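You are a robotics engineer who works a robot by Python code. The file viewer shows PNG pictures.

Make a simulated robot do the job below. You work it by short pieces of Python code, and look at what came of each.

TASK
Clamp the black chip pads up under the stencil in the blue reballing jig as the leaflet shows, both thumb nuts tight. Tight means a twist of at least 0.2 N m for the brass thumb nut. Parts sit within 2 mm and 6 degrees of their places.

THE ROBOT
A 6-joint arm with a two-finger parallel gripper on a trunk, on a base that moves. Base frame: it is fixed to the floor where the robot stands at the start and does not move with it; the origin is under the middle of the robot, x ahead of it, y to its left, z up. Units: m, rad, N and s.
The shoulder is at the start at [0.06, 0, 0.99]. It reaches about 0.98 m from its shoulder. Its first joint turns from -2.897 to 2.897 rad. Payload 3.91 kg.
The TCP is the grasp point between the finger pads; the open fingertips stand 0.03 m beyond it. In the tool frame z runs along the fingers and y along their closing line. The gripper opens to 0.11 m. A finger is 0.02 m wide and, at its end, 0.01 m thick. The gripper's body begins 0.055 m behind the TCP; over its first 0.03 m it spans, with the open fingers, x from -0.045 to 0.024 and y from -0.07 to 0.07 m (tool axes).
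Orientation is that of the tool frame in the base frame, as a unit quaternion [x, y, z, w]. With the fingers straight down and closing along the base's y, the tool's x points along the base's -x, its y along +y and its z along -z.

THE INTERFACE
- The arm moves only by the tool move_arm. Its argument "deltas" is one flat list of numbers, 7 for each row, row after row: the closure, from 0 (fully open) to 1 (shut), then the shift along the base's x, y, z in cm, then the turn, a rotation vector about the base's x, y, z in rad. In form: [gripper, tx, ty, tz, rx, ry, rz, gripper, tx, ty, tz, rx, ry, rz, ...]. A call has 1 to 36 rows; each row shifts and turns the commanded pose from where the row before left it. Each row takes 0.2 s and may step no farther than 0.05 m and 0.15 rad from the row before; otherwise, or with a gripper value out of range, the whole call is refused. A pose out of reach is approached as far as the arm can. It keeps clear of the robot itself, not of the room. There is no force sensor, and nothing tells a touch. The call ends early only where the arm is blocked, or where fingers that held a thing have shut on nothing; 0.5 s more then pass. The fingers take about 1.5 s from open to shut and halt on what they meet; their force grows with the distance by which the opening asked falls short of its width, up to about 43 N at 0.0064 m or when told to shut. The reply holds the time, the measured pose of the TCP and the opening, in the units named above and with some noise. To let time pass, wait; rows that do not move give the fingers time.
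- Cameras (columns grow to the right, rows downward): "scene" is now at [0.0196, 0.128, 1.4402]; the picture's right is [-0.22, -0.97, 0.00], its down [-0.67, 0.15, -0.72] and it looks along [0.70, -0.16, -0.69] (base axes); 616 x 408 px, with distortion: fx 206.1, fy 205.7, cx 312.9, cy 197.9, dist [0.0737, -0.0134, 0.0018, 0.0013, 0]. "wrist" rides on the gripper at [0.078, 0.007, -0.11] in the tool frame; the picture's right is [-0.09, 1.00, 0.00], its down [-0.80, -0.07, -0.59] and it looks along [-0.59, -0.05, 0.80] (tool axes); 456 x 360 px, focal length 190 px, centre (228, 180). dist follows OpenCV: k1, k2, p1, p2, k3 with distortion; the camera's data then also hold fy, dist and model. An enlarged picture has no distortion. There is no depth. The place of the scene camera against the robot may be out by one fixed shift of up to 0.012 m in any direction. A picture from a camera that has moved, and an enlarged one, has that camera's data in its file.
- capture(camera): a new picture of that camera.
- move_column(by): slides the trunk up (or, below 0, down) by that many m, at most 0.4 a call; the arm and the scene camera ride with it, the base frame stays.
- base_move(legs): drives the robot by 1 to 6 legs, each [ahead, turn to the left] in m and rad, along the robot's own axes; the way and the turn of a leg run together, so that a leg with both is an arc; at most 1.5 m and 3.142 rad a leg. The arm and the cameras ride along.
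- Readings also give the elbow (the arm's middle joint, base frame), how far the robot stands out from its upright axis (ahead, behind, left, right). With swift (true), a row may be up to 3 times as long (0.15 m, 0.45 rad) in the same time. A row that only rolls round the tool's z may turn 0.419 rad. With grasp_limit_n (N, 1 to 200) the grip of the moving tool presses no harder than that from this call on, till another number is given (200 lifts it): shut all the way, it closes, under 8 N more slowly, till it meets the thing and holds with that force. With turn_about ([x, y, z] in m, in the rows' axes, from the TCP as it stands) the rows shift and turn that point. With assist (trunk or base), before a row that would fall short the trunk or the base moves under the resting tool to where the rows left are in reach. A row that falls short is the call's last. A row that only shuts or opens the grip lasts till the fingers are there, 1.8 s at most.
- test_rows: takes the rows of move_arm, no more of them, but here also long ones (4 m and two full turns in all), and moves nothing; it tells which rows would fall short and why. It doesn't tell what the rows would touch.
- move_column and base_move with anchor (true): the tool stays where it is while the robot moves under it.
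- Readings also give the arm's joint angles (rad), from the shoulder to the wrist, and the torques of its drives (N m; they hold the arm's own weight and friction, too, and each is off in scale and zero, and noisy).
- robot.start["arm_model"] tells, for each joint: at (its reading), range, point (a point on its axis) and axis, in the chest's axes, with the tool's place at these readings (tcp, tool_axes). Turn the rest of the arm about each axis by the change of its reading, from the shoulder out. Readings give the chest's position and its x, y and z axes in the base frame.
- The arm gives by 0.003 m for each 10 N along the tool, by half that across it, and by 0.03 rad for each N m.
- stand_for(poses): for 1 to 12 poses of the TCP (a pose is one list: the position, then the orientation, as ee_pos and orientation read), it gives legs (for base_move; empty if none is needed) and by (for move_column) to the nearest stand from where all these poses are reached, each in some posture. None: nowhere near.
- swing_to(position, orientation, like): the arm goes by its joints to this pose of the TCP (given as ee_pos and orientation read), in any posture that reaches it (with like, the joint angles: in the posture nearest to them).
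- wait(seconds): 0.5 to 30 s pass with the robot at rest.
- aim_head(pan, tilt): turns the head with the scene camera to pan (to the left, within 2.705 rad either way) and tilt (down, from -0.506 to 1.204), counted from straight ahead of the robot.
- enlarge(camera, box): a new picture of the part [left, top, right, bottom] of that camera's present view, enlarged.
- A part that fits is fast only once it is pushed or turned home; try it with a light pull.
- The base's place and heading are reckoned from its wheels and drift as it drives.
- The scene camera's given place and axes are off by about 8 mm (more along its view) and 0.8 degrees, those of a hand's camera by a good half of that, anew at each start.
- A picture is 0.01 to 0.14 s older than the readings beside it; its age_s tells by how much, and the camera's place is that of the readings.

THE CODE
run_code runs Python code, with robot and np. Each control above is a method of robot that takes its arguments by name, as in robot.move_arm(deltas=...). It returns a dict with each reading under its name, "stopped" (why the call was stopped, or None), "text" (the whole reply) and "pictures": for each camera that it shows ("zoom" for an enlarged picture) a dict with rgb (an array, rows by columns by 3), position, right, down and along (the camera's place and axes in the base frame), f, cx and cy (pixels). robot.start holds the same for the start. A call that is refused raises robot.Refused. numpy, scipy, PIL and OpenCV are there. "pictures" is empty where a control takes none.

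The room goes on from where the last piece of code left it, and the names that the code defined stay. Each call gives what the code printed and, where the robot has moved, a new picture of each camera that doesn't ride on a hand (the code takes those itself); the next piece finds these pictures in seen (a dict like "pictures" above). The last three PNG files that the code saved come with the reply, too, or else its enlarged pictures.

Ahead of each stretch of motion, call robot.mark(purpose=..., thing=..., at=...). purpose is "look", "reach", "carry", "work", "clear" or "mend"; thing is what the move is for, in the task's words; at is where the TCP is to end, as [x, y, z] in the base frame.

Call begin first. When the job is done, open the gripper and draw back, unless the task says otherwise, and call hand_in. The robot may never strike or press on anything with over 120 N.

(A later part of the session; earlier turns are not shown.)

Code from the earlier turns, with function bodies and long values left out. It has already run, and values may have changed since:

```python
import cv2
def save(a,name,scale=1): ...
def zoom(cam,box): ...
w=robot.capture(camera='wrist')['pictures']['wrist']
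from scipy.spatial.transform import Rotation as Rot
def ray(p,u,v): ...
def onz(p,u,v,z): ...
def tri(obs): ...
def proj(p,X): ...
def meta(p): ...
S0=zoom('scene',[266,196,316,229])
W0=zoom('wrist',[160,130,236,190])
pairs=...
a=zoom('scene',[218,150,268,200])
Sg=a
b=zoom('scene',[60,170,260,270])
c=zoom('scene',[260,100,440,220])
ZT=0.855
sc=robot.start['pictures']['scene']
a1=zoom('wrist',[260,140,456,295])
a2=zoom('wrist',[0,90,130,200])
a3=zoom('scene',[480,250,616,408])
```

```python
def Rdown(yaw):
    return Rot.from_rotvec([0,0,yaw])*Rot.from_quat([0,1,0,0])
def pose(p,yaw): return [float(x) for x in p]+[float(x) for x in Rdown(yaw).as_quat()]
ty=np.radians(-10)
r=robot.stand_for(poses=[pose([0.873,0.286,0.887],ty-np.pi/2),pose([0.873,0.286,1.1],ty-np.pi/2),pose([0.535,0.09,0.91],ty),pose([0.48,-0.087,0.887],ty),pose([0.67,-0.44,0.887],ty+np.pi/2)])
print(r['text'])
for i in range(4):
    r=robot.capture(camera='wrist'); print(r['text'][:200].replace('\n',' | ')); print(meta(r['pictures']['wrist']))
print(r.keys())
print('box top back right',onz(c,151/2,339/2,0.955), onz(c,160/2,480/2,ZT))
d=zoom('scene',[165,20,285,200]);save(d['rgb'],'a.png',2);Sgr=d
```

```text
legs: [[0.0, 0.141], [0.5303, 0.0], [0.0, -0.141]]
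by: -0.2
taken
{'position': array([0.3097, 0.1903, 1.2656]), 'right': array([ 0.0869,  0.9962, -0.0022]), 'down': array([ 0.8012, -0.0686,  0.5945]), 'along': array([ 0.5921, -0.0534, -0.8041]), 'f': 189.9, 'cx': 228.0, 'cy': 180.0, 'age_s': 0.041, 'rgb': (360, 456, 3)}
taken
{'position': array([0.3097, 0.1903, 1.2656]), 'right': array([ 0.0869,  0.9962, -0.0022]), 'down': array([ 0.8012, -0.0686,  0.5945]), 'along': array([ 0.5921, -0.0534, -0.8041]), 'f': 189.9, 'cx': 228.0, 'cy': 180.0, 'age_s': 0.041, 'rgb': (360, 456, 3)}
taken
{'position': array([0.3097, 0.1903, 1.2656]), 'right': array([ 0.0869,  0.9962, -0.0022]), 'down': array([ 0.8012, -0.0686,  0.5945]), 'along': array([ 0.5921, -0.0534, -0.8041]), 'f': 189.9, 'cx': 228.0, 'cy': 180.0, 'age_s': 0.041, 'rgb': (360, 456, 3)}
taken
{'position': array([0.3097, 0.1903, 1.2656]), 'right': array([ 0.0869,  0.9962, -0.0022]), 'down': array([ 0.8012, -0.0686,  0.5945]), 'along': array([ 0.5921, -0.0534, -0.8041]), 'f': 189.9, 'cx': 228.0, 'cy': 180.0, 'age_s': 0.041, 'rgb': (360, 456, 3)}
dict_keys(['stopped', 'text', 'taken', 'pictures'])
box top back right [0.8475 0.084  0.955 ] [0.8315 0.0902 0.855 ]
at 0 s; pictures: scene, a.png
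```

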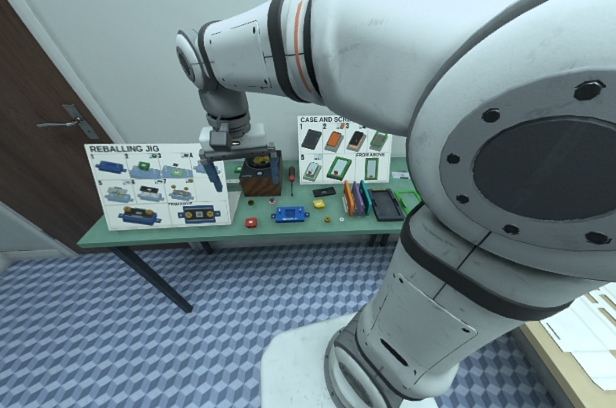

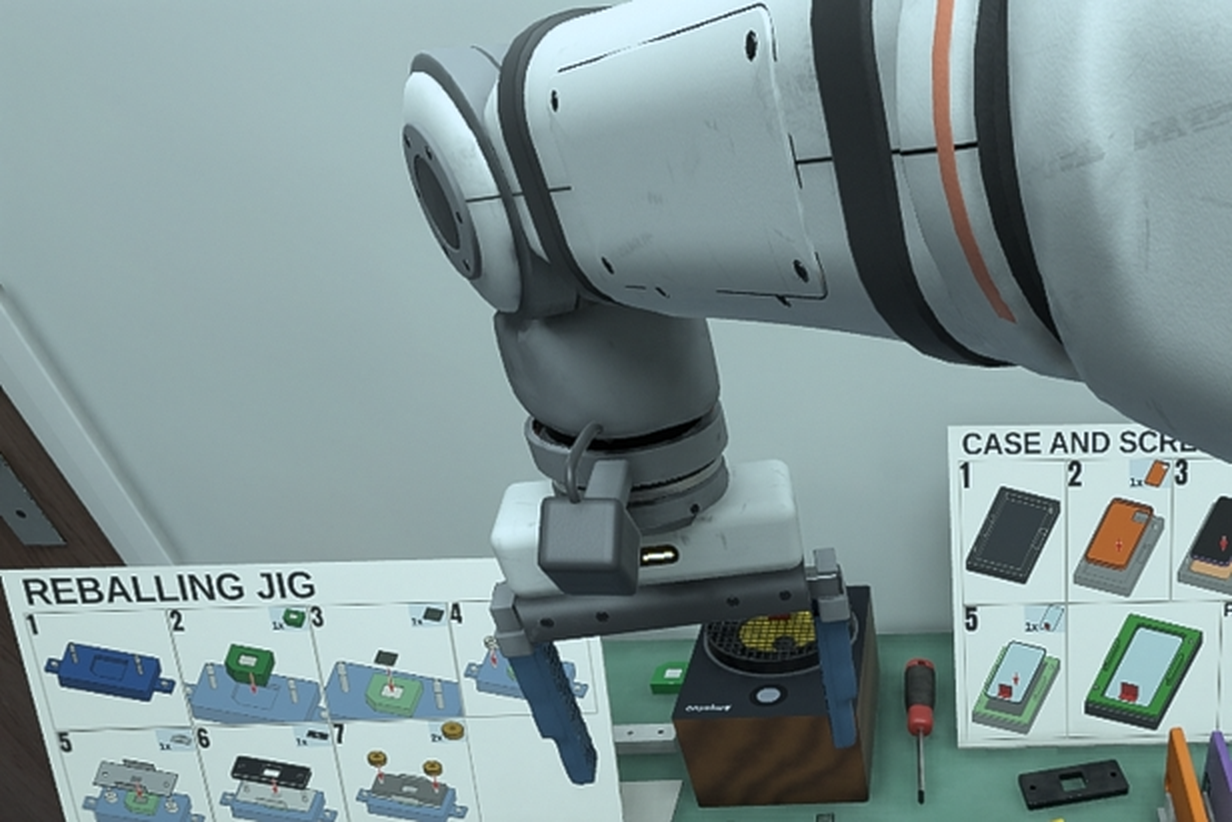

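```python
for nm,ps in dict(green=[pose([0.873,0.286,0.887],ty-np.pi/2)],green_hi=[pose([0.873,0.286,1.05],ty-np.pi/2)],
   gj=[pose([0.873,0.286,0.887],ty-np.pi/2),pose([0.535,0.09,0.91],ty)],jig=[pose([0.535,0.09,0.91],ty)],sp=[pose([0.48,-0.087,0.887],ty)],st=[pose([0.67,-0.44,0.887],ty+np.pi/2)]).items():
    print(nm,robot.stand_for(poses=ps)['text'].replace('\n',' | '))
AM=robot.start['arm_model']
def fk(q):
    R=np.eye(3);t=np.zeros(3);pts=[]
    for i in range(7):
        p=np.array(AM['point'][i]);a=np.array(AM['axis'][i])
        pts.append(R@p+t)
        if np.linalg.norm(a)>0:
            Ri=Rot.from_rotvec(a/np.linalg.norm(a)*(q[i]-AM['at'][i])).as_matrix()
            t=R@(p-Ri@p)+t;R=R@Ri
    return R@np.array(AM['tcp'])+t,R@np.array(AM['tool_axes']).T,np.array(pts)
from scipy.optimize import least_squares
def ik(p,R,chest,heading=0,q0=None):
    Rh=Rot.from_rotvec([0,0,heading]).as_matrix()
    pl=Rh.T@(np.array(p)-chest);Rl=Rh.T@R.as_matrix()
    idx=[0,1,3,4,5,6];q=np.array(AM['at'] if q0 is None else q0,float)
    def f(x):
        q[idx]=x;a,b,_=fk(q);return np.r_[a-pl,0.3*Rot.from_matrix(b@Rl.T).as_rotvec()]
    rg=np.array(AM['range'])[idx]
    s=least_squares(f,np.clip(q[idx],rg[:,0]+1e-4,rg[:,1]-1e-4),bounds=(rg[:,0],rg[:,1]));q[idx]=s.x
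    return q.copy(),np.linalg.norm(s.fun),(Rh@fk(q)[2].T).T+chest
for d in (0.12,0.15,0.18):
  for zc in (0.99,1.09,1.18):
    print('d',d,'zc',zc)
    for nm,p,y in [('green',[0.873,0.286,0.887],ty-np.pi/2),('ghi',[0.873,0.286,1.05],ty-np.pi/2),('jig',[0.535,0.09,0.91],ty),('sp',[0.48,-0.087,0.887],ty)]:
        q,e,pts=ik(p,Rdown(y),np.array([d,0,zc]));print('  ',nm,q,round(e,4),pts[3])
```

```text
green legs: [[0.0, 0.588], [0.2704, 0.0], [0.0, -0.588]] | by: 0.0
green_hi legs: [[0.3, 0.0]] | by: 0.1
gj legs: [[0.0, 0.785], [0.3182, 0.0], [0.0, -0.785]] | by: 0.0
jig legs: [] | by: 0.0
sp legs: [] | by: 0.0
st legs: [[0.0, -0.464], [0.1677, 0.0], [0.0, 0.464]] | by: 0.0
d 0.12 zc 0.99
   green [-0.3915  1.1393  0.      0.6174 -0.      1.385   2.1368] 0.0 [0.5304 0.1446 1.1232]
   ghi [-0.3915  1.1346  0.      0.1958  0.      1.7786  2.1368] 0.018 [0.5298 0.1444 1.125 ]
   jig [-0.2484  0.1668  0.      2.2926 -0.      0.6824  0.4229] 0.0 [0.2804 0.0255 1.3784]
   sp [ 0.2821  0.1102  0.      2.4635 -0.      0.5681 -0.1076] 0.0 [ 0.2582 -0.0227  1.3836]
d 0.12 zc 1.09
   green [-0.3915  1.2345  0.      0.6954  0.      1.2119  2.1368] 0.0 [0.5405 0.1488 1.1866]
   ghi [-0.3915  1.1398  0.      0.4469 -0.      1.5551  2.1368] 0.0 [0.5305 0.1446 1.2231]
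   jig [-0.2484  0.403   0.      2.3515 -0.      0.3873  0.4229] 0.0 [0.3656 0.0471 1.4433]
   sp [ 0.2821  0.4016  0.      2.5096 -0.      0.2305 -0.1076] 0.0 [ 0.3635 -0.0532  1.4436]
d 0.12 zc 1.18
   green [-0.3915  1.3815  0.      0.638  -0.      1.1222  2.1368] 0.0 [0.5497 0.1526 1.2184]
   ghi [-0.3915  1.1569  0.      0.6548 -0.      1.3301  2.1368] 0.0 [0.5325 0.1455 1.3066]
   jig [-0.2484  0.6528  0.      2.337  -0.      0.152   0.4229] 0.0 [0.4445 0.0671 1.475 ]
   sp [ 0.2821  0.696   0.      2.4748  0.     -0.0291 -0.1076] 0.0 [ 0.4541 -0.0795  1.463 ]
d 0.15 zc 0.99
   green [-0.4074  1.0094  0.      0.8778  0.      1.2545  2.1527] 0.0 [0.5393 0.1421 1.1712]
   ghi [-0.4074  1.0204  0.      0.414  -0.      1.7073  2.1527] 0.0 [0.5411 0.1428 1.1672]
   jig [-0.2703  0.107   0.      2.3735 -0.      0.6612  0.4448] 0.0 [0.2873 0.0214 1.3838]
   sp [ 0.3116  0.0511  0.      2.5406 -0.      0.55   -0.1371] 0.0 [ 0.2653 -0.0178  1.3877]
d 0.15 zc 1.09
   green [-0.4074  1.1215  0.      0.9311  0.      1.0891  2.1527] 0.0 [0.5558 0.1492 1.2299]
   ghi [-0.4074  0.9705  0.      0.783   0.      1.3883  2.1527] 0.0 [0.5326 0.1392 1.285 ]
   jig [-0.2703  0.3628  0.      2.4358 -0.      0.3431  0.4448] 0.0 [0.3808 0.0473 1.4507]
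   sp [ 0.3116  0.3802  0.      2.5656 -0.      0.2096 -0.137 ] 0.0073 [ 0.3846 -0.0562  1.4476]
d 0.15 zc 1.18
   green [-0.4074  1.2646  0.      0.8914 -0.      0.9858  2.1527] 0.0 [0.5706 0.1556 1.2648]
   ghi [-0.4074  1.0344  0.      0.9027 -0.      1.2047  2.1527] 0.0 [0.5433 0.1438 1.3522]
   jig [-0.2703  0.6334  0.      2.4204 -0.      0.088   0.4448] 0.0 [0.4674 0.0713 1.4803]
   sp [ 0.3116  0.6926  0.      2.5528 -0.     -0.1037 -0.1371] 0.0 [ 0.4807 -0.0872  1.4639]
d 0.18 zc 0.99
   green [-0.4245  0.9151  0.      1.064   0.      1.1627  2.1698] 0.0 [0.5498 0.14   1.2042]
   ghi [-0.4245  0.8427  0.      0.7578  0.      1.5412  2.1698] 0.0 [0.5349 0.1333 1.2282]
   jig [-0.2962  0.0455  0.      2.4514 -0.      0.6448  0.4708] 0.0 [0.2934 0.0163 1.388 ]
   sp [ 0.3476  0.0144  0.      2.5656 -0.      0.5882 -0.1731] 0.0149 [ 0.2809 -0.0148  1.3896]
d 0.18 zc 1.09
   green [-0.4245  1.0368  0.      1.1086  0.      0.9964  2.1698] 0.0 [0.5712 0.1497 1.2613]
   ghi [-0.4245  0.864   0.      0.9878  0.      1.29    2.1698] 0.0 [0.5395 0.1353 1.3213]
   jig [-0.2962  0.324   0.      2.5179 -0.      0.2998  0.4708] 0.0 [0.396  0.0476 1.4574]
   sp [ 0.3476  0.381   0.      2.5656 -0.0001  0.2529 -0.173 ] 0.0307 [ 0.4127 -0.0626  1.4475]
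d 0.18 zc 1.18
   green [-0.4245  1.1815  0.      1.0753  0.      0.885   2.1698] 0.0 [0.5902 0.1583 1.2971]
   ghi [-0.4245  0.9434  0.      1.0847  0.      1.1136  2.1698] 0.0 [0.5552 0.1424 1.3845]
   jig [-0.2962  0.6189  0.      2.5014 -0.      0.0215  0.4708] 0.0 [0.4913 0.0767 1.4841]
   sp [ 0.3477  0.7112  0.      2.5656 -0.0004 -0.1008 -0.1728] 0.0188 [ 0.5123 -0.0987  1.4586]
at 0 s; pictures: scene
```

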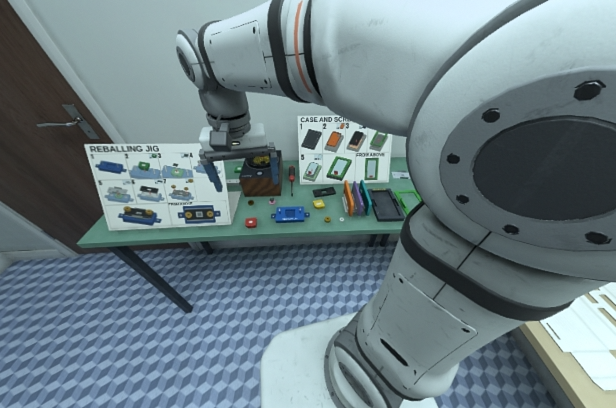

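```python
p0=np.array(robot.start['ee_pos'])
def test_path(wps,off):
    rows=[];p=p0.copy();y=0
    for q,yy in wps:
        q=np.array(q)-off
        rows+=[0]+list((q-p)*100)+[0,0,yy-y];p=q;y=yy
    return robot.test_rows(deltas=[float(x) for x in rows])['text'].replace('\n',' | ')
for d,dz in ((0.13,0.06),(0.13,0.1),(0.15,0.06),(0.18,0.1)):
    off=np.array([d,0,dz]);print(d,dz)
    print('  green',test_path([([0.75,0.17,1.12],-0.8),([0.873,0.286,1.05],ty-np.pi/2),([0.873,0.286,0.887],ty-np.pi/2)],off))
    print('  jig',test_path([([0.535,0.09,0.91],ty)],off))
    print('  sp',test_path([([0.535,0.0,1.0],ty),([0.48,-0.087,0.887],ty)],off))
    print('  st',test_path([([0.6,0.0,1.15],ty),([0.67,-0.44,1.1],ty+np.pi/2),([0.67,-0.44,0.887],ty+np.pi/2)],off))
```

```text
0.13 0.06
  green every row is in reach
  jig every row is in reach
  sp every row is in reach
  st every row is in reach
0.13 0.1
  green every row is in reach
  jig every row is in reach
  sp every row is in reach
  st every row is in reach
0.15 0.06
  green every row is in reach
  jig every row is in reach
  sp would fall short: row 2 (row 2: joint 3 at its end (1 is at the shoulder); short by 0.017 m and 0.0 rad; the last pose is in reach with the trunk moved by -0.05 m; with assist the robot looks for a place from which the rows are in reach)
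  st every row is in reach
0.18 0.1
  green every row is in reach
  jig every row is in reach
  sp would fall short: row 2 (row 2: joint 3 at its end (1 is at the shoulder); short by 0.109 m and 0.0 rad; the last pose is in reach with the trunk moved by -0.15 m; with assist the robot looks for a place from which the rows are in reach)
  st every row is in reach
at 0 s; pictures: scene
```

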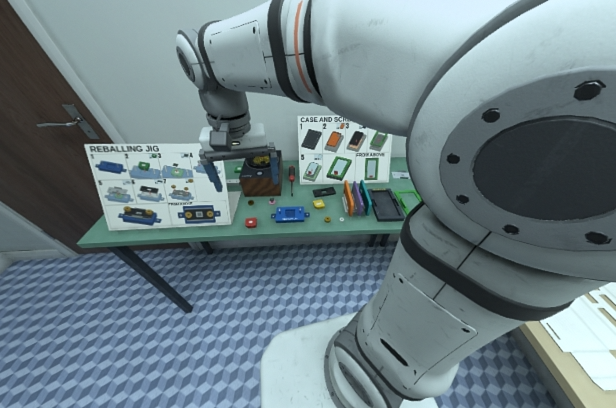

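```python
print('legs',onz(sc,190,310,0),onz(sc,208,252,0),onz(w,117,77,0),onz(w,320,99,0),'side table',onz(sc,515,318,0.85),onz(sc,515,318,0.75),onz(sc,595,405,0.85))
LOG=[]
def keep(name,p):
    LOG.append((name,p)); return p
keep('S0',S0);keep('W0',W0);keep('w0',w)
robot.mark(purpose='reach',thing='green chip holder',at=[0.873,0.286,0.89])
r=robot.move_column(by=0.08);print(r['text'])
r=robot.base_move(legs=[[0.13,0]]);print(r['text'])
last=r
w1=robot.capture(camera='wrist')['pictures']['wrist'];save(w1['rgb'],'a.png',2);print(meta(w1))
```

```text
legs [0.6669 0.7729 0.    ] [1.0755 0.726  0.    ] [ 0.4298 -0.4828  0.    ] [0.6593 0.7384 0.    ] side table [ 0.0925 -0.3997  0.85  ] [ 0.1048 -0.4891  0.75  ] [-0.0604 -0.4092  0.85  ]
time_s: 1.5
ee_pos: [0.3865, 0.184, 1.2362]
orientation: [0.0, 1.0, 0.0, 0.0]
finger_gap: 0.1098
joint angles: [-0.513, -0.08, 0.0, 1.836, 0.0, 1.388, 0.513]
joint torques: [0.1, -9.96, 0.13, -9.94, -0.04, 0.15, 0.08]
elbow: [0.0639, 0.0031, 1.473]
trunk travel left (down, up): [-0.495, 0.115]
robot x, y, heading: [0.0014, 0.0003, -0.004]
stands out: [0.441, 0.26, 0.263, 0.263]
chest position: [-0.0003, -0.0003, 1.0692]
chest axes: [[1.0, 0.0, 0.0], [0.0, 1.0, -0.0001], [0.0, 0.0001, 1.0]]
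head pan, tilt: [-0.225, 0.763]
time_s: 3.4
ee_pos: [0.5182, 0.1839, 1.2359]
orientation: [0.0, 1.0, 0.0, 0.0]
finger_gap: 0.1098
joint angles: [-0.513, -0.08, 0.0, 1.836, 0.0, 1.386, 0.513]
joint torques: [0.22, -9.44, 0.04, -9.7, -0.12, 0.05, 0.07]
elbow: [0.1954, 0.005, 1.4726]
trunk travel left (down, up): [-0.495, 0.115]
robot x, y, heading: [0.1298, -0.0024, 0.003]
stands out: [0.44, 0.26, 0.263, 0.263]
chest position: [0.1302, -0.0006, 1.0691]
chest axes: [[1.0, -0.0002, 0.0002], [0.0002, 1.0, 0.0], [-0.0002, 0.0, 1.0]]
head pan, tilt: [-0.225, 0.763]
{'position': array([0.4401, 0.1903, 1.345 ]), 'right': array([0.0886, 0.9961, 0.0005]), 'down': array([ 0.8007, -0.0716,  0.5947]), 'along': array([ 0.5923, -0.0523, -0.804 ]), 'f': 189.9, 'cx': 228.0, 'cy': 180.0, 'age_s': 0.042, 'rgb': (360, 456, 3)}
at 3 s; pictures: scene, a.png
```

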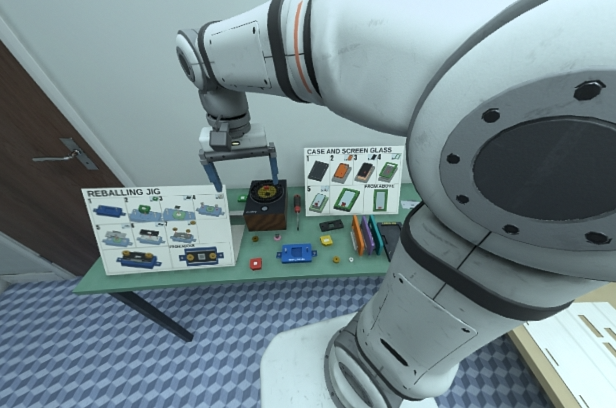

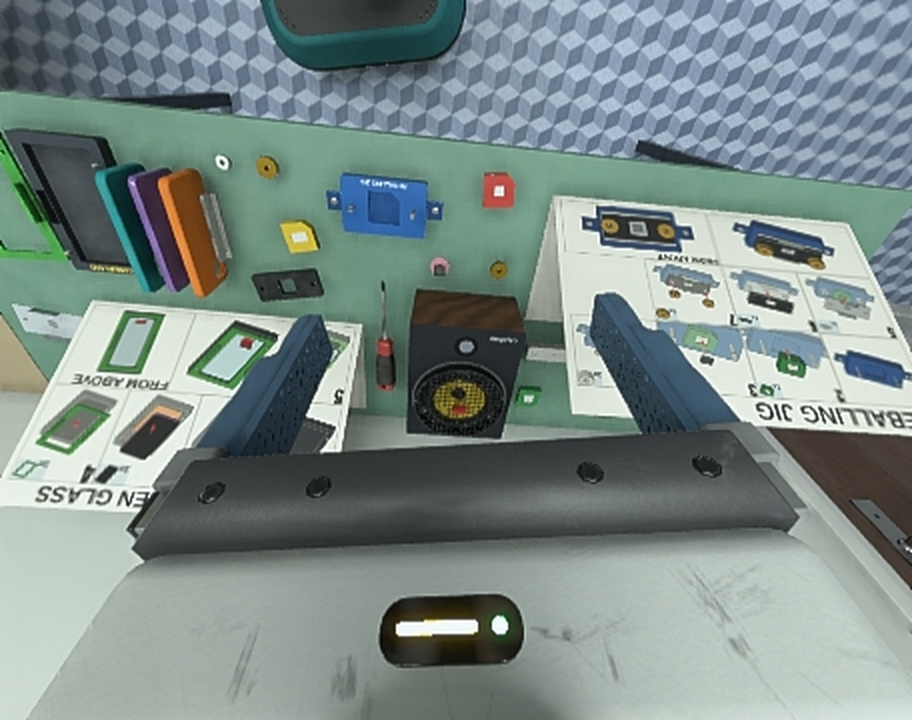

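```python
s1=seen['scene'];print(meta(s1))
a=zoom('scene',[150,182,232,226]);save(a['rgb'],'a.png',2)
S1g=zoom('scene',[205,172,305,238]);save(S1g['rgb'],'b.png',2)
W1g=zoom('wrist',[195,138,305,225]);save(W1g['rgb'],'c.png',2.5)
```

```text
{'position': array([0.15  , 0.1279, 1.5203]), 'right': array([-0.2238, -0.9746,  0.    ]), 'down': array([-0.6734,  0.1547, -0.7229]), 'along': array([ 0.7046, -0.1618, -0.691 ]), 'f': 206.1, 'cx': 312.9, 'cy': 197.9, 'fy': 205.7, 'dist': array([ 0.0737, -0.0134,  0.0018,  0.0013,  0.    ]), 'model': 'radial', 'age_s': 0.036, 'rgb': (408, 616, 3)}
at 3 s; pictures: a.png, b.png, c.png
```

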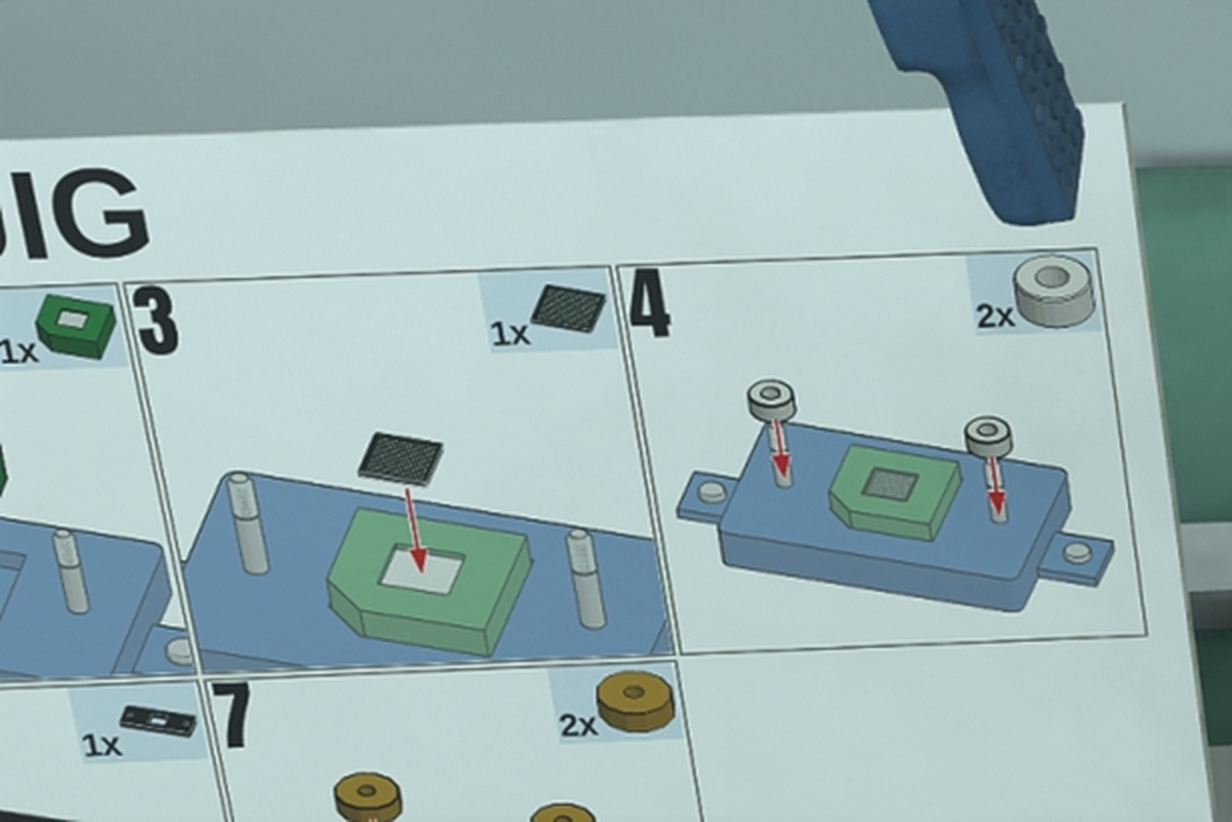

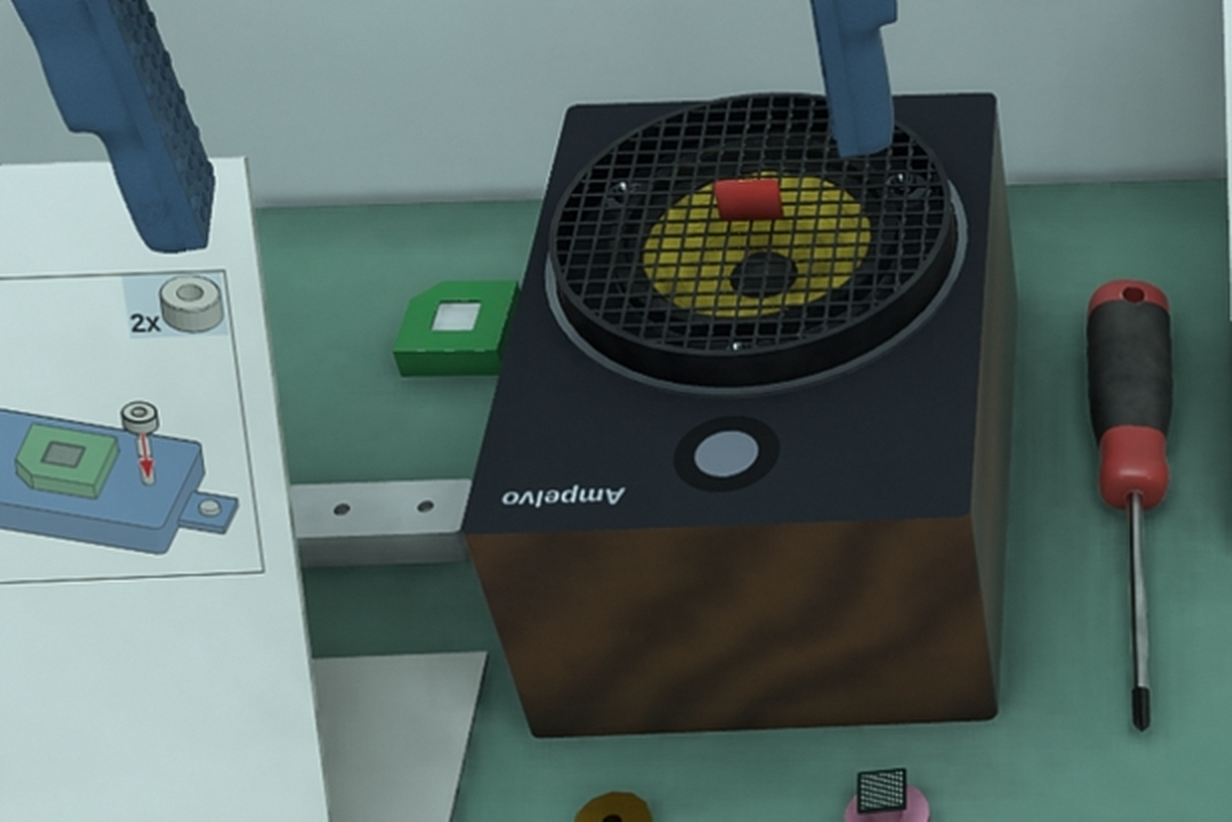

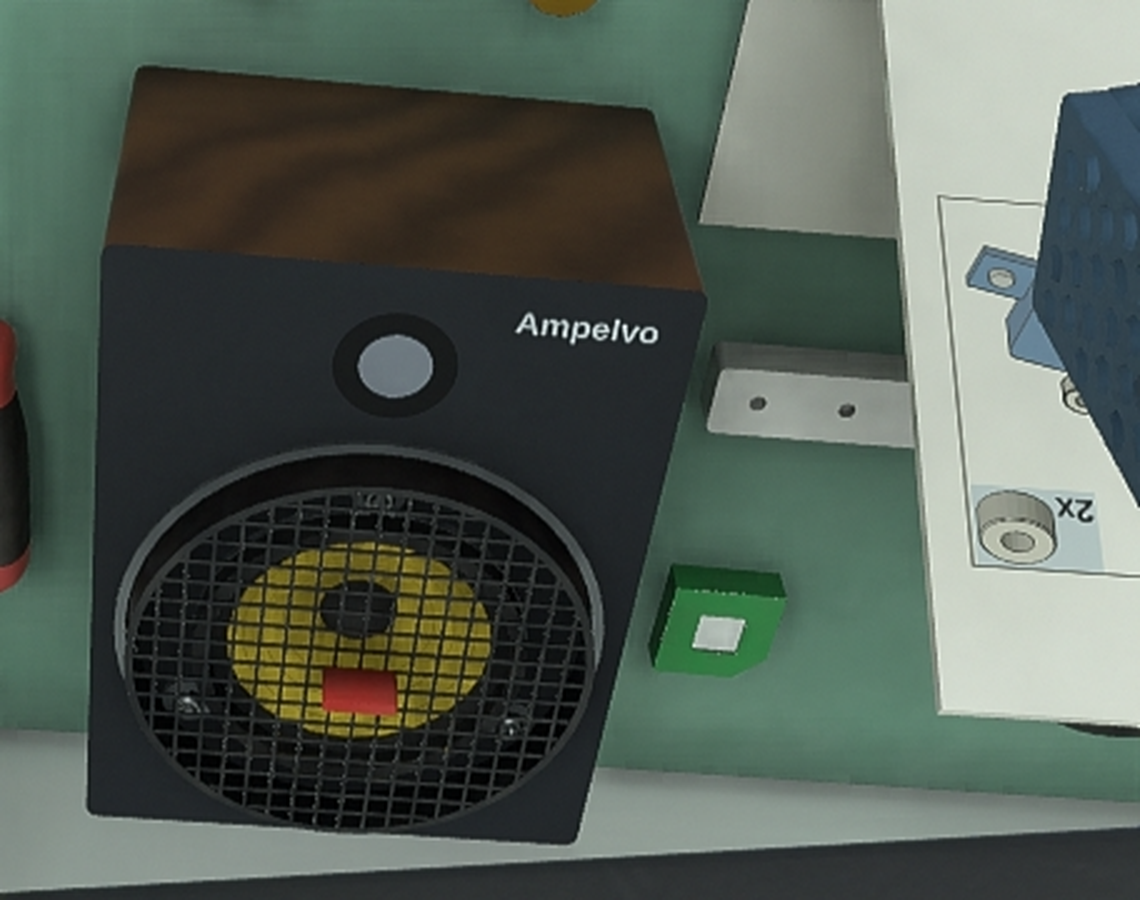

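```python
S1=zoom('scene',[264,228,328,270]); W1=zoom('wrist',[156,80,232,140])
save(S1['rgb'],'a.png',2);save(W1['rgb'],'b.png',2)
S1r=zoom('scene',[320,195,420,270]);save(S1r['rgb'],'c.png',2)
```

```text
at 3 s; pictures: a.png, b.png, c.png
```

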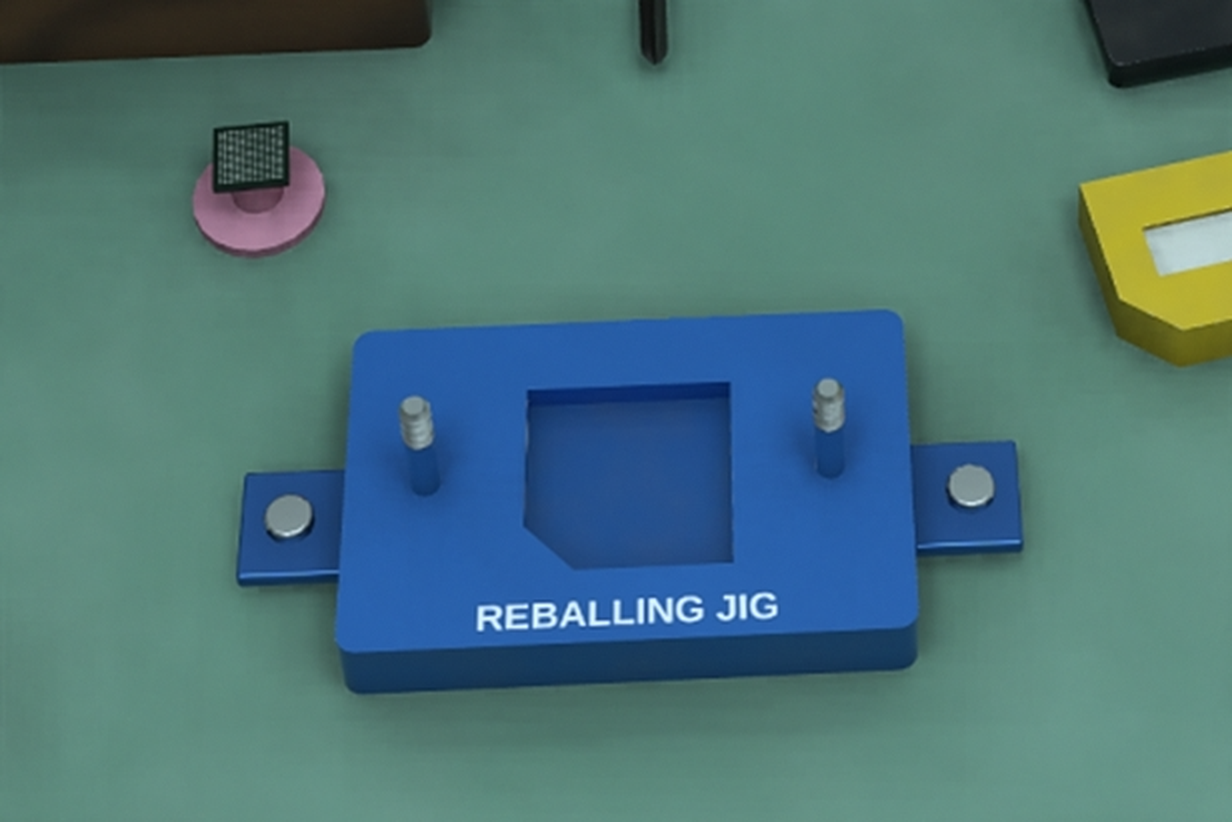

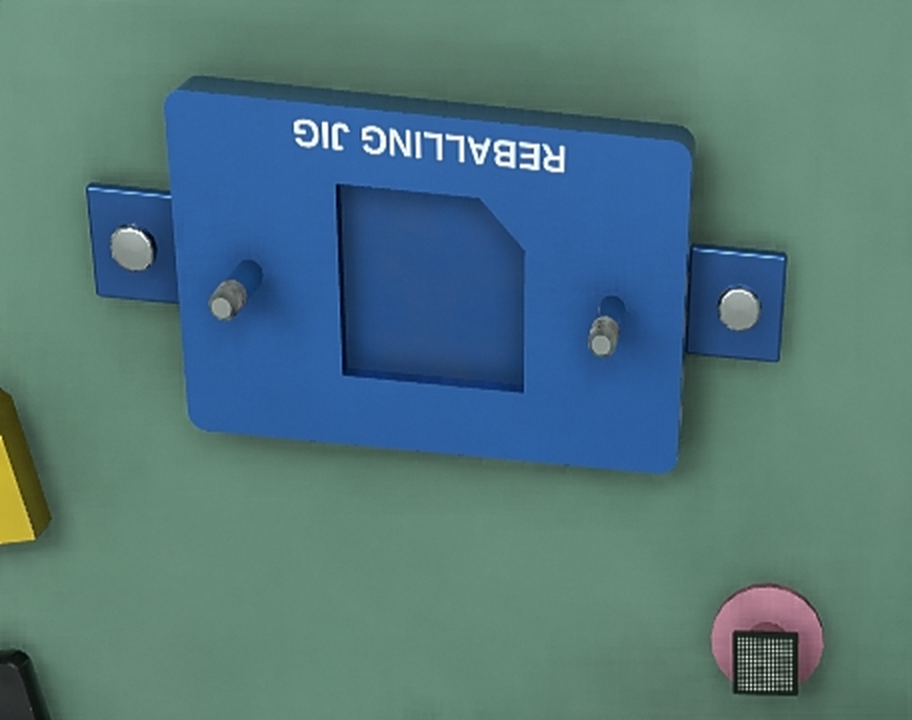

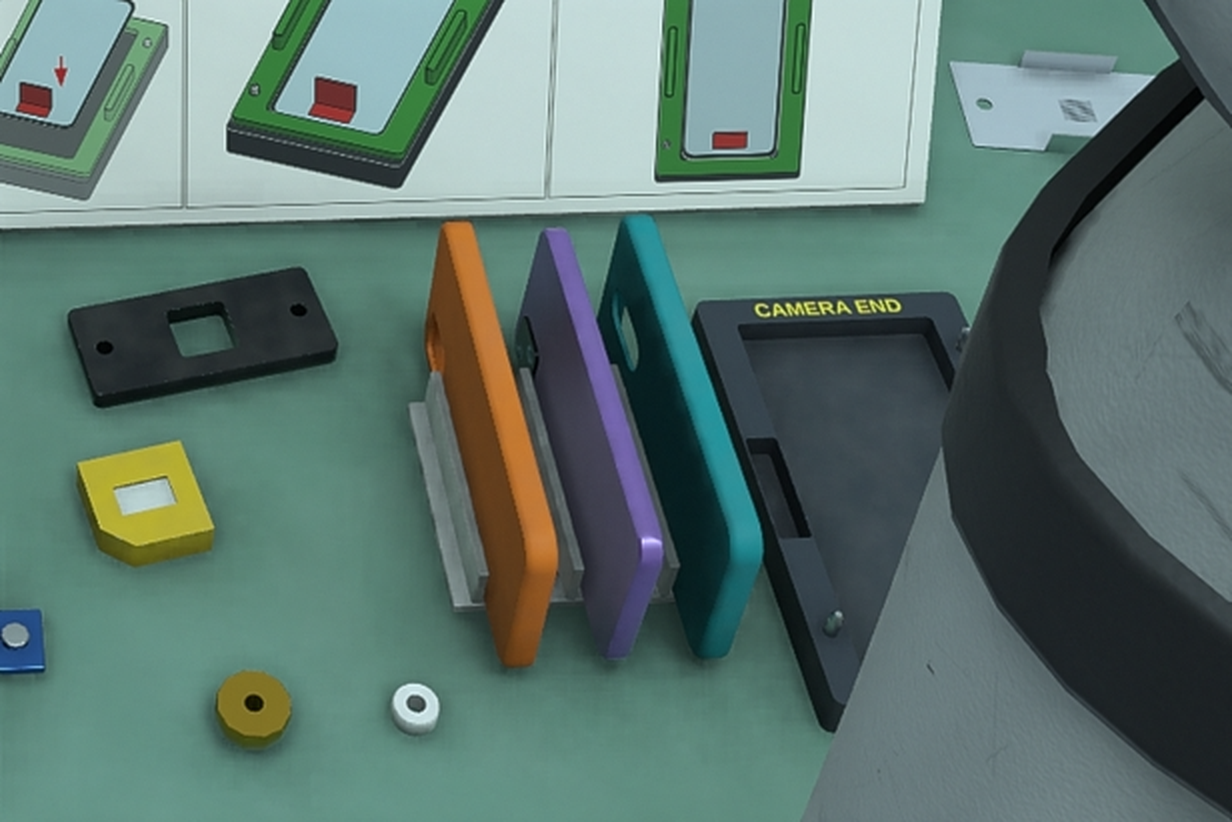

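```python
OBS=[]
def add(p,cam,st,scale,pts,sig=0.6):
    for n,(u,v) in pts.items():
        OBS.append(dict(n=n,p={k:x for k,x in p.items() if k!='rgb'},cam=cam,st=st,uv=np.array([u,v])/scale,sig=sig))
add(S0,'s',0,2,{k:v[0] for k,v in pairs.items()});add(W0,'w',0,2,{k:v[1] for k,v in pairs.items()})
add(S1,'s',1,2,dict(studL_top=(413,406),studR_top=(827,388),screwL=(288,514),screwR=(971,483),pk_farL=(528,390),pk_farR=(731,382),pk_nearR=(734,562),pk_ch1=(575,569),pk_ch2=(523,525),chip_farL=(214,127),chip_farR=(289,121)))
add(W1,'w',1,2,dict(studL_top=(601,344),studR_top=(223,307),screwL=(739,309),screwR=(131,248),pk_farL=(524,393),pk_farR=(343,375),pk_nearR=(336,184),pk_ch1=(479,198),pk_ch2=(525,252),chip_farL=(799,695),chip_farR=(733,694)))
add(Sg,'s',0,2,dict(g_nl=(469,342),g_c1=(490,287),g_c2=(532,266),g_nlb=(478,378),bar1=(399,512),bar2=(506,509),foot=(583,678),box_nl=(544,462),box_nlb=(638,772),box_nrb=(1230,753),tweet=(880,381)),1)
add(S1g,'s',1,2,dict(g_nl=(393,351),g_c1=(411,299),g_c2=(441,282),g_fr=(518,282),g_nr=(501,351),g_nlb=(401,376),bar1=(341,509),bar2=(425,506),foot=(487,653),box_nl=(462,532),box_nlb=(533,738),box_nr=(972,515),box_nrb=(997,719),box_fl=(567,105),box_fr=(996,93),tweet=(726,453),leaf_tr=(245,157)),1)
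add(W1g,'w',1,2.5,dict(g_nl=(787,597),g_c1=(767,659),g_c2=(734,677),g_fr=(654,668),g_nr=(677,588),g_nlb=(780,573),bar1=(847,410),bar2=(758,403),foot=(698,223),box_nl=(708,292),box_nlb=(653,109),box_nr=(103,244),box_nrb=(138,66),box_fl=(578,845),box_fr=(86,813),tweet=(395,366),leaf_tr=(940,713)),1)
ZG={'studL_top':'stud','studR_top':'stud','screwL':'screw','screwR':'screw','pk_farL':'jig','pk_farR':'jig','pk_nearR':'jig','pk_ch1':'jig','pk_ch2':'jig','chip_farL':'chip','chip_farR':'chip',
'g_nl':'g','g_c1':'g','g_c2':'g','g_fr':'g','g_nr':'g','g_nlb':'T','box_nlb':'T','box_nrb':'T','box_nl':'box','box_nr':'box','box_fl':'box','box_fr':'box','bar1':'bar','bar2':'bar'}
CAL={'s':np.zeros(6),'w':np.zeros(6)}
def camRt(p):
    M=np.stack([p['right'],p['down'],p['along']],1);U,_,Vt=np.linalg.svd(M);return U@Vt,np.array(p['position'],float)
def rv(v): return cv2.Rodrigues(np.asarray(v,float))[0]
def fix(p,cam,extra=None):
    R,t=camRt(p);c=CAL[cam];t=t+R@c[3:];R=R@rv(c[:3])
    if extra is not None: R=rv(extra[:3])@R;t=t+extra[3:]
    q=dict(p);q.update(position=t,right=R[:,0],down=R[:,1],along=R[:,2]);return q
def BA(verbose=True):
    global PT,STN
    names=sorted({o['n'] for o in OBS});sts=sorted({(o['cam'],o['st']) for o in OBS})
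    zg=sorted({ZG.get(n,n) for n in names})
    X0={}
    for n in names:
        ob=[(fix(o['p'],o['cam']),*o['uv']) for o in OBS if o['n']==n]
        X0[n]=tri(ob)[0] if len({(o['cam'],o['st']) for o in OBS if o['n']==n})>1 else onz(*ob[0],0.87)
    x0=np.r_[CAL['s'],CAL['w'],np.zeros(3),np.zeros(6*len(sts)),np.concatenate([X0[n][:2] for n in names]),[np.mean([X0[n][2] for n in names if ZG.get(n,n)==g]) for g in zg]]
    i0=15+6*len(sts);i1=i0+2*len(names)
    Rs=np.array([camRt(o['p'])[0] for o in OBS]);ts=np.array([camRt(o['p'])[1] for o in OBS])
    ci=np.array([0 if o['cam']=='s' else 1 for o in OBS]);si=np.array([sts.index((o['cam'],o['st'])) for o in OBS]);b0=np.array([o['st']==0 for o in OBS])
    ni=np.array([names.index(o['n']) for o in OBS]);zi=np.array([zg.index(ZG.get(n,n)) for n in names])
    F=np.array([o['p']['f'] for o in OBS]);C=np.array([[o['p']['cx'],o['p']['cy']] for o in OBS]);UV=np.array([o['uv'] for o in OBS]);SG=np.array([o['sig'] for o in OBS])
    def pts(x): return np.c_[x[i0:i1].reshape(-1,2),x[i1:][zi]]
    def f(x):
        cal=x[:12].reshape(2,6);st=x[15:i0].reshape(-1,6)
        t=ts+np.einsum('nij,nj->ni',Rs,cal[ci,3:])+st[si,3:]
        R=Rot.from_rotvec(st[:,:3]).as_matrix()[si]@Rs@Rot.from_rotvec(cal[:,:3]).as_matrix()[ci]
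        P=pts(x)[ni].copy();P[b0]=P[b0]@rv([0,0,x[14]]).T+[x[12],x[13],0]
        c=np.einsum('nji,nj->ni',R,P-t)
        e=(C+F[:,None]*c[:,:2]/c[:,2:]-UV)/SG[:,None]
        return np.r_[e.ravel(),cal[0,:3]/0.009,cal[0,3:]/0.007,cal[1,:3]/0.005,cal[1,3:]/0.003,x[12:15]/[0.002,0.002,0.004],(st[:,:3]/0.0015).ravel(),(st[:,3:]/0.0005).ravel()]
    s=least_squares(f,x0,x_scale=0.001,loss='soft_l1',f_scale=2)
    x=s.x;CAL['s']=x[:6].copy();CAL['w']=x[6:12].copy();PT=dict(zip(names,pts(x)));STN=dict(zip(sts,x[15:i0].reshape(-1,6)))
    sd=np.sqrt(np.diag(np.linalg.pinv(s.jac.T@s.jac)))
    e=s.fun[:2*len(OBS)].reshape(-1,2)
    print('rms',np.sqrt((e**2).mean()),'cal',CAL,'sd w',sd[6:12],'base',x[12:15])
    print('bad',[(o['n'],o['cam'],o['st'],ee.round(1)) for o,ee in zip(OBS,e) if np.abs(ee).max()>2.5])
    print('z',{g:(round(x[i1+i],4),round(sd[i1+i],4)) for i,g in enumerate(zg)})
    if verbose:
        for n in names: print(n,PT[n])
        for k in STN: print(k,STN[k])
BA()
```

```text
rms 0.35141892845697775 cal {'s': array([-0.    ,  0.009 ,  0.0011,  0.0021,  0.0093, -0.0003]), 'w': array([ 0.0006,  0.0045, -0.0006,  0.0002,  0.0015, -0.0002])} sd w [0.0039 0.0043 0.004  0.0028 0.003  0.0028] base [-0.0005 -0.0011  0.0005]
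bad []
z {'T': (np.float64(0.8055), np.float64(0.0067)), 'bar': (np.float64(0.8215), np.float64(0.0068)), 'box': (np.float64(0.9114), np.float64(0.0057)), 'chip': (np.float64(0.8237), np.float64(0.0062)), 'foot': (np.float64(0.8072), np.float64(0.0069)), 'g': (np.float64(0.8175), np.float64(0.0072)), 'jig': (np.float64(0.8222), np.float64(0.0061)), 'leaf_tr': (np.float64(1.0683), np.float64(0.007)), 'screw': (np.float64(0.8133), np.float64(0.0062)), 'stud': (np.float64(0.8504), np.float64(0.0059)), 'tweet': (np.float64(0.9107), np.float64(0.0058))}
bar1 [0.832  0.326  0.8215]
bar2 [0.8266 0.2965 0.8215]
box_fl [0.9332 0.2267 0.9114]
box_fr [0.9042 0.0701 0.9114]
box_nl [0.7239 0.2634 0.9114]
box_nlb [0.7247 0.2633 0.8055]
box_nr [0.6953 0.108  0.9114]
box_nrb [0.6967 0.1083 0.8055]
chip_farL [0.6713 0.1565 0.8237]
chip_farR [0.6695 0.1407 0.8237]
foot [0.7648 0.2778 0.8072]
g_c1 [0.9454 0.3051 0.8175]
g_c2 [0.9534 0.2932 0.8175]
g_fr [0.9463 0.2637 0.8175]
g_nl [0.9166 0.3108 0.8175]
g_nlb [0.9151 0.3108 0.8055]
g_nr [0.9078 0.2709 0.8175]
leaf_tr [0.7239 0.2852 1.0683]
pk_ch1 [0.5521 0.0993 0.8222]
pk_ch2 [0.5637 0.1075 0.8222]
pk_farL [0.5937 0.1019 0.8222]
pk_farR [0.5863 0.062  0.8222]
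pk_nearR [0.5466 0.0693 0.8222]
screwL [0.582  0.1521 0.8133]
screwR [0.5578 0.0191 0.8133]
studL_top [0.5769 0.1247 0.8504]
studR_top [0.5627 0.0467 0.8504]
tweet [0.7402 0.181  0.9107]
('s', 0) [-0.0007 -0.0002  0.      0.     -0.      0.0001]
('s', 1) [ 0.0005  0.0002 -0.0002 -0.      0.     -0.0001]
('w', 0) [ 0.0006 -0.0002 -0.0003  0.      0.0001 -0.0001]
('w', 1) [-0.0003  0.0002  0.0006  0.     -0.0001  0.0001]
at 3 s; pictures: none, as the robot has not moved
```

```python
ZT=0.805
f1=fix(S1r,'s')
P={}
for n,(u,v,h) in dict(spacer=(415,703,0.008),nutR=(254,703,0.01),clampL=(104,348,0.006),clampR=(298,310,0.006),stL=(984,104,0.001),stC=(1078,110,0.001),l2b=(925,205,0),orange_nb=(515,667,0)).items():
    P[n]=onz(f1,u/2,v/2,ZT+h);print(n,P[n])
fw=fix(w1,'w');fs=fix(s1,'s')
print('nutL',onz(fw,499/2,270/2,ZT+0.01),'edge',onz(fw,232/2,114/2,ZT),onz(fw,640/2,156/2,ZT))
fg=fix(S1g,'s');print('back edge',onz(fg,258/2,210/2,ZT),onz(fg,1220/2,180/2,ZT))
print('leaflet2 top left',tri([(fs,305,148),(fix(sc,'s'),298.5,115.5)]))
def segd(p,a,b):
    t=np.clip((p-a)@(b-a)/((b-a)@(b-a)),0,1);return np.linalg.norm(p-a-t*(b-a))
for d in (0.19,0.21,0.23):
  for zc in (0.93,1.07,1.15):
    print('d',d,'zc',zc)
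    for nm,p,y in [('green',[0.931,0.287,0.838],ty-np.pi/2),('ghi',[0.931,0.287,1.0],ty-np.pi/2),('jig',[0.57,0.085,0.855],ty),('sp',P['spacer']+[0,0,0.025],ty),('nut',P['nutR']+[0,0,0.025],ty)]:
        q,e,pts=ik(p,Rdown(y),np.array([d,0,zc]));print('  ',nm,q,round(e,4),round(segd(PT['leaf_tr'],pts[3],pts[5]),3))
```

```text
spacer [ 0.5013 -0.1077  0.813 ]
nutR [ 0.5127 -0.0537  0.815 ]
clampL [ 0.6747 -0.0452  0.811 ]
clampR [ 0.6756 -0.1253  0.811 ]
stL [ 0.7214 -0.4573  0.806 ]
stC [ 0.7088 -0.4954  0.806 ]
l2b [ 0.6743 -0.402   0.805 ]
orange_nb [ 0.5105 -0.1495  0.805 ]
nutL [0.6729 0.2365 0.815 ] edge [ 0.4516 -0.0772  0.805 ] [0.5393 0.4187 0.805 ]
back edge [1.0306 0.3709 0.805 ] [ 0.9592 -0.0243  0.805 ]
leaflet2 top left (array([ 0.8852, -0.0181,  1.0755]), [0.000250536779609965, 0.0002505367796099771])
d 0.19 zc 0.93
   green [-0.399   1.0749  0.      0.7173  0.      1.3496  2.1443] 0.0 0.079
   ghi [-0.399   1.1188  0.      0.1958  0.      1.8046  2.1443] 0.0124 0.101
   jig [-0.2597  0.0831  0.      2.3851 -0.      0.6736  0.4343] 0.0 0.253
   sp [ 0.405  -0.0016  0.      2.5565 -0.      0.5868 -0.2304] 0.0 0.452
   nut [ 0.2014 -0.0177  0.      2.5656 -0.      0.5951 -0.0269] 0.0007 0.4
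d 0.19 zc 1.07
   green [-0.399   1.2269  0.      0.7929  0.      1.1219  2.1443] 0.0 0.089
   ghi [-0.399   1.0641  0.      0.6794 -0.      1.3982  2.1443] 0.0 0.169
   jig [-0.2597  0.4592  0.      2.4556 -0.      0.227   0.4343] 0.0 0.253
   sp [ 0.4049  0.4839  0.      2.5656 -0.0002  0.1198 -0.2302] 0.0147 0.45
   nut [ 0.2014  0.4781  0.      2.5656 -0.0002  0.134  -0.0266] 0.0191 0.393
d 0.19 zc 1.15
   green [-0.399   1.3665  0.      0.7255 -0.      1.0498  2.1443] 0.0 0.096
   ghi [-0.399   1.1227  0.      0.7793 -0.      1.2398  2.1443] 0.0 0.193
   jig [-0.2597  0.708   0.      2.4213  0.      0.0124  0.4343] 0.0 0.253
   sp [ 0.405   0.7613  0.      2.5624 -0.     -0.182  -0.2304] 0.0 0.451
   nut [ 0.2014  0.7586  0.      2.5656 -0.     -0.1757 -0.0268] 0.0038 0.397
d 0.21 zc 0.93
   green [-0.4097  0.995   0.      0.8763  0.      1.2705  2.1551] 0.0 0.082
   ghi [-0.4097  1.0361  0.      0.3548  0.      1.7509  2.1551] 0.0 0.113
   jig [-0.2762  0.0413  0.      2.437  -0.      0.6635  0.4507] 0.0 0.253
   sp [ 0.4359 -0.0238  0.      2.5656 -0.      0.6202 -0.2613] 0.0115 0.451
   nut [ 0.2175 -0.0374  0.      2.5656 -0.      0.6413 -0.043 ] 0.0159 0.394
d 0.21 zc 1.07
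   green [-0.4097  1.1586  0.      0.9377 -0.      1.0454  2.1551] 0.0 0.098
   ghi [-0.4097  0.9794  0.      0.8468  0.      1.3156  2.1551] 0.0 0.183
   jig [-0.2762  0.4397  0.      2.5107 -0.      0.1914  0.4507] 0.0 0.253
   sp [ 0.4358  0.4893  0.      2.5656 -0.0003  0.1426 -0.261 ] 0.0297 0.45
   nut [ 0.2175  0.484   0.      2.5656 -0.0003  0.1584 -0.0427] 0.0352 0.388
d 0.21 zc 1.15
   green [-0.4097  1.2948  0.      0.8828 -0.      0.9642  2.1551] 0.0 0.107
   ghi [-0.4097  1.0503  0.      0.9265 -0.      1.165   2.1551] 0.0 0.204
   jig [-0.2762  0.7025  0.      2.4747 -0.     -0.0354  0.4507] 0.0 0.253
   sp [ 0.4359  0.7777  0.      2.5656 -0.0001 -0.1777 -0.2612] 0.0133 0.451
   nut [ 0.2175  0.7773  0.      2.5656 -0.0001 -0.1669 -0.0428] 0.0191 0.392
d 0.23 zc 0.93
   green [-0.4211  0.9295  0.      1.0049  0.      1.2073  2.1664] 0.0 0.087
   ghi [-0.4211  0.8875  0.      0.6463  0.      1.608   2.1664] 0.0 0.137
   jig [-0.2948 -0.0016  0.      2.4875 -0.      0.6559  0.4694] 0.0 0.253
   sp [ 0.4715 -0.0425  0.      2.5656 -0.      0.6628 -0.2969] 0.0255 0.451
   nut [ 0.2363 -0.0587  0.      2.5656 -0.      0.688  -0.0618] 0.031 0.39
d 0.23 zc 1.07
   green [-0.4211  1.1017  0.      1.059   0.      0.9811  2.1664] 0.0 0.106
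   ghi [-0.4211  0.9113  0.      0.9794  0.      1.251   2.1664] 0.0 0.193
   jig [-0.2948  0.4216  0.      2.5647 -0.      0.1555  0.4694] 0.0 0.253
   sp [ 0.4714  0.4958  0.      2.5656 -0.0003  0.1639 -0.2966] 0.0445 0.452
   nut [ 0.2363  0.4912  0.      2.5656 -0.0003  0.1813 -0.0615] 0.0512 0.385
d 0.23 zc 1.15
   green [-0.4211  1.2375  0.      1.0106 -0.      0.8936  2.1664] 0.0 0.117
   ghi [-0.4211  0.9899  0.      1.049   0.      1.1029  2.1664] 0.0 0.212
   jig [-0.2948  0.6998  0.      2.527  -0.     -0.0851  0.4694] 0.0 0.253
   sp [ 0.4715  0.7965  0.      2.5656 -0.0002 -0.1714 -0.2968] 0.0273 0.451
   nut [ 0.2364  0.7983  0.      2.5656 -0.0003 -0.1607 -0.0616] 0.0342 0.388
at 3 s; pictures: none, as the robot has not moved
```

```python
robot.mark(purpose='reach',thing='green chip holder',at=[0.931,0.287,0.838])
last=robot.base_move(legs=[[0.08,0]]);print(last['text'])
CMD=dict(p=np.array(last['ee_pos'],float),R=Rot.from_quat(last['orientation']),g=0.0)
def G(wd): return float(np.clip(1-wd/0.11,0,1))
def yawof(R): return float((R*Rot.from_quat([0,1,0,0]).inv()).as_euler('ZYX')[0])
CMD['yaw']=yawof(CMD['R'])
def short(r):
    R=Rot.from_quat(r['orientation'])
    return f"t={r['time_s']} stop={r['stopped']} pos={r['ee_pos']} cmd={CMD['p']} ypr={np.degrees((R*Rot.from_quat([0,1,0,0]).inv()).as_euler('ZYX')).round(2)} cmdyaw={np.degrees(CMD['yaw']):.2f} gap={r['finger_gap']} q={r['joint angles']} tau={r['joint torques']} chest={r['chest position']}"
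def plan(wps,v=0.04,w=0.13,blend=0.03,nmin=2):
    # wps: list of (pos, yaw, closure); returns rows along a rounded polyline with eased ends
    K=[np.r_[CMD['p'],CMD['yaw'],CMD['g']]]
    for p,y,g in wps: K.append(np.r_[p,K[-1][3] if y is None else y,K[-1][4] if g is None else g])
    K=np.array(K);d=np.diff(K,axis=0)
    L=np.maximum(np.maximum(np.linalg.norm(d[:,:3],axis=1)/v,np.abs(d[:,3])/w),1e-6);S=np.r_[0,np.cumsum(L)]
    def at(s):
        x=np.array([np.interp(s,S,K[:,j]) for j in range(5)])
        for i in range(1,len(K)-1):
            b=min(blend/v,L[i-1]/2,L[i]/2)
            if abs(s-S[i])<b: x+=(d[i]/L[i]-d[i-1]/L[i-1])*(b-abs(s-S[i]))**2/(4*b)
        return x
    n=max(nmin,int(np.ceil(S[-1]+min(2,S[-1]))))
    wt=np.minimum(1,np.minimum(np.arange(n)+1,n-np.arange(n))/3.0)
    while S[-1]*wt.max()/wt.sum()>1.02:
        n+=1;wt=np.minimum(1,np.minimum(np.arange(n)+1,n-np.arange(n))/3.0)
    ss=np.cumsum(wt)/wt.sum()*S[-1]
    X=np.array([K[0]]+[at(s) for s in ss]);D=np.diff(X,axis=0)
    return [[float(np.clip(X[i+1,4],0,1)),*(D[i,:3]*100),0,0,D[i,3]] for i in range(n)]
HIST=[]
def send(rows,quiet=False,**kw):
    global last
    for i in range(0,len(rows),36):
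        ch=rows[i:i+36]
        last=robot.move_arm(deltas=[float(x) for r in ch for x in r],**kw)
        A=np.array(ch,float);CMD['p']=CMD['p']+A[:,1:4].sum(0)/100;CMD['yaw']+=A[:,6].sum();CMD['g']=A[-1,0]
        HIST.append((dict(CMD),{k:v for k,v in last.items() if k not in('pictures','text')}))
        if last['stopped']: print(last['text']);break
    if not quiet: print(short(last))
    return last
def go(wps,v=0.04,w=0.13,blend=0.03,nmin=2,**kw): return send(plan(wps,v,w,blend,nmin),**kw)
def cap(): return robot.capture(camera='wrist')['pictures']['wrist']
r=go([([0.84,0.22,1.17],-0.7,G(0.08))])
print(r['text']);print(r['pictures'].keys())
w2=cap();save(w2['rgb'],'a.png',2.5);print(meta(w2))
```

```text
time_s: 5.0
ee_pos: [0.5988, 0.1846, 1.2359]
orientation: [0.0, 1.0, 0.0, 0.0]
finger_gap: 0.1098
joint angles: [-0.513, -0.08, 0.0, 1.836, 0.0, 1.386, 0.513]
joint torques: [0.2, -9.69, 0.18, -9.59, -0.1, 0.01, 0.09]
elbow: [0.2762, -0.0003, 1.4727]
trunk travel left (down, up): [-0.495, 0.115]
robot x, y, heading: [0.2127, -0.0025, 0.0]
stands out: [0.44, 0.26, 0.263, 0.263]
chest position: [0.2104, -0.0008, 1.0699]
chest axes: [[1.0, 0.0, 0.0003], [0.0, 1.0, 0.0], [-0.0003, 0.0, 1.0]]
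head pan, tilt: [-0.225, 0.763]
t=7.1 stop=None pos=[0.8406, 0.22, 1.1688] cmd=[0.84 0.22 1.17] ypr=[-40.13  -0.04  -0.11] cmdyaw=-40.11 gap=0.0814 q=[-0.37, 0.546, 0.0, 1.175, -0.002, 1.424, 1.07] tau=[0.14, -23.68, -0.02, -9.49, -0.1, 0.0, 0.04] chest=[0.2105, -0.0008, 1.0699]
time_s: 7.1
ee_pos: [0.8406, 0.22, 1.1688]
orientation: [0.343, 0.939, -0.001, 0.0]
finger_gap: 0.0814
joint angles: [-0.37, 0.546, 0.0, 1.175, -0.002, 1.424, 1.07]
joint torques: [0.14, -23.68, -0.02, -9.49, -0.1, 0.0, 0.04]
elbow: [0.495, 0.0851, 1.3918]
joints allow a turn about the tool's z of: [1.92, -4.014]
trunk travel left (down, up): [-0.495, 0.115]
robot x, y, heading: [0.2123, -0.0025, 0.0]
stands out: [0.685, 0.26, 0.302, 0.263]
chest position: [0.2105, -0.0008, 1.0699]
chest axes: [[1.0, 0.0, -0.0004], [0.0, 1.0, 0.0], [0.0004, 0.0, 1.0]]
head pan, tilt: [-0.225, 0.763]
dict_keys([])
{'position': array([0.786 , 0.2762, 1.2787]), 'right': array([ 0.7096,  0.7046, -0.003 ]), 'down': array([ 0.5676, -0.5692,  0.5948]), 'along': array([ 0.4173, -0.4239, -0.8038]), 'f': 189.9, 'cx': 228.0, 'cy': 180.0, 'age_s': 0.033, 'rgb': (360, 456, 3)}
at 7 s; pictures: scene, a.png
```

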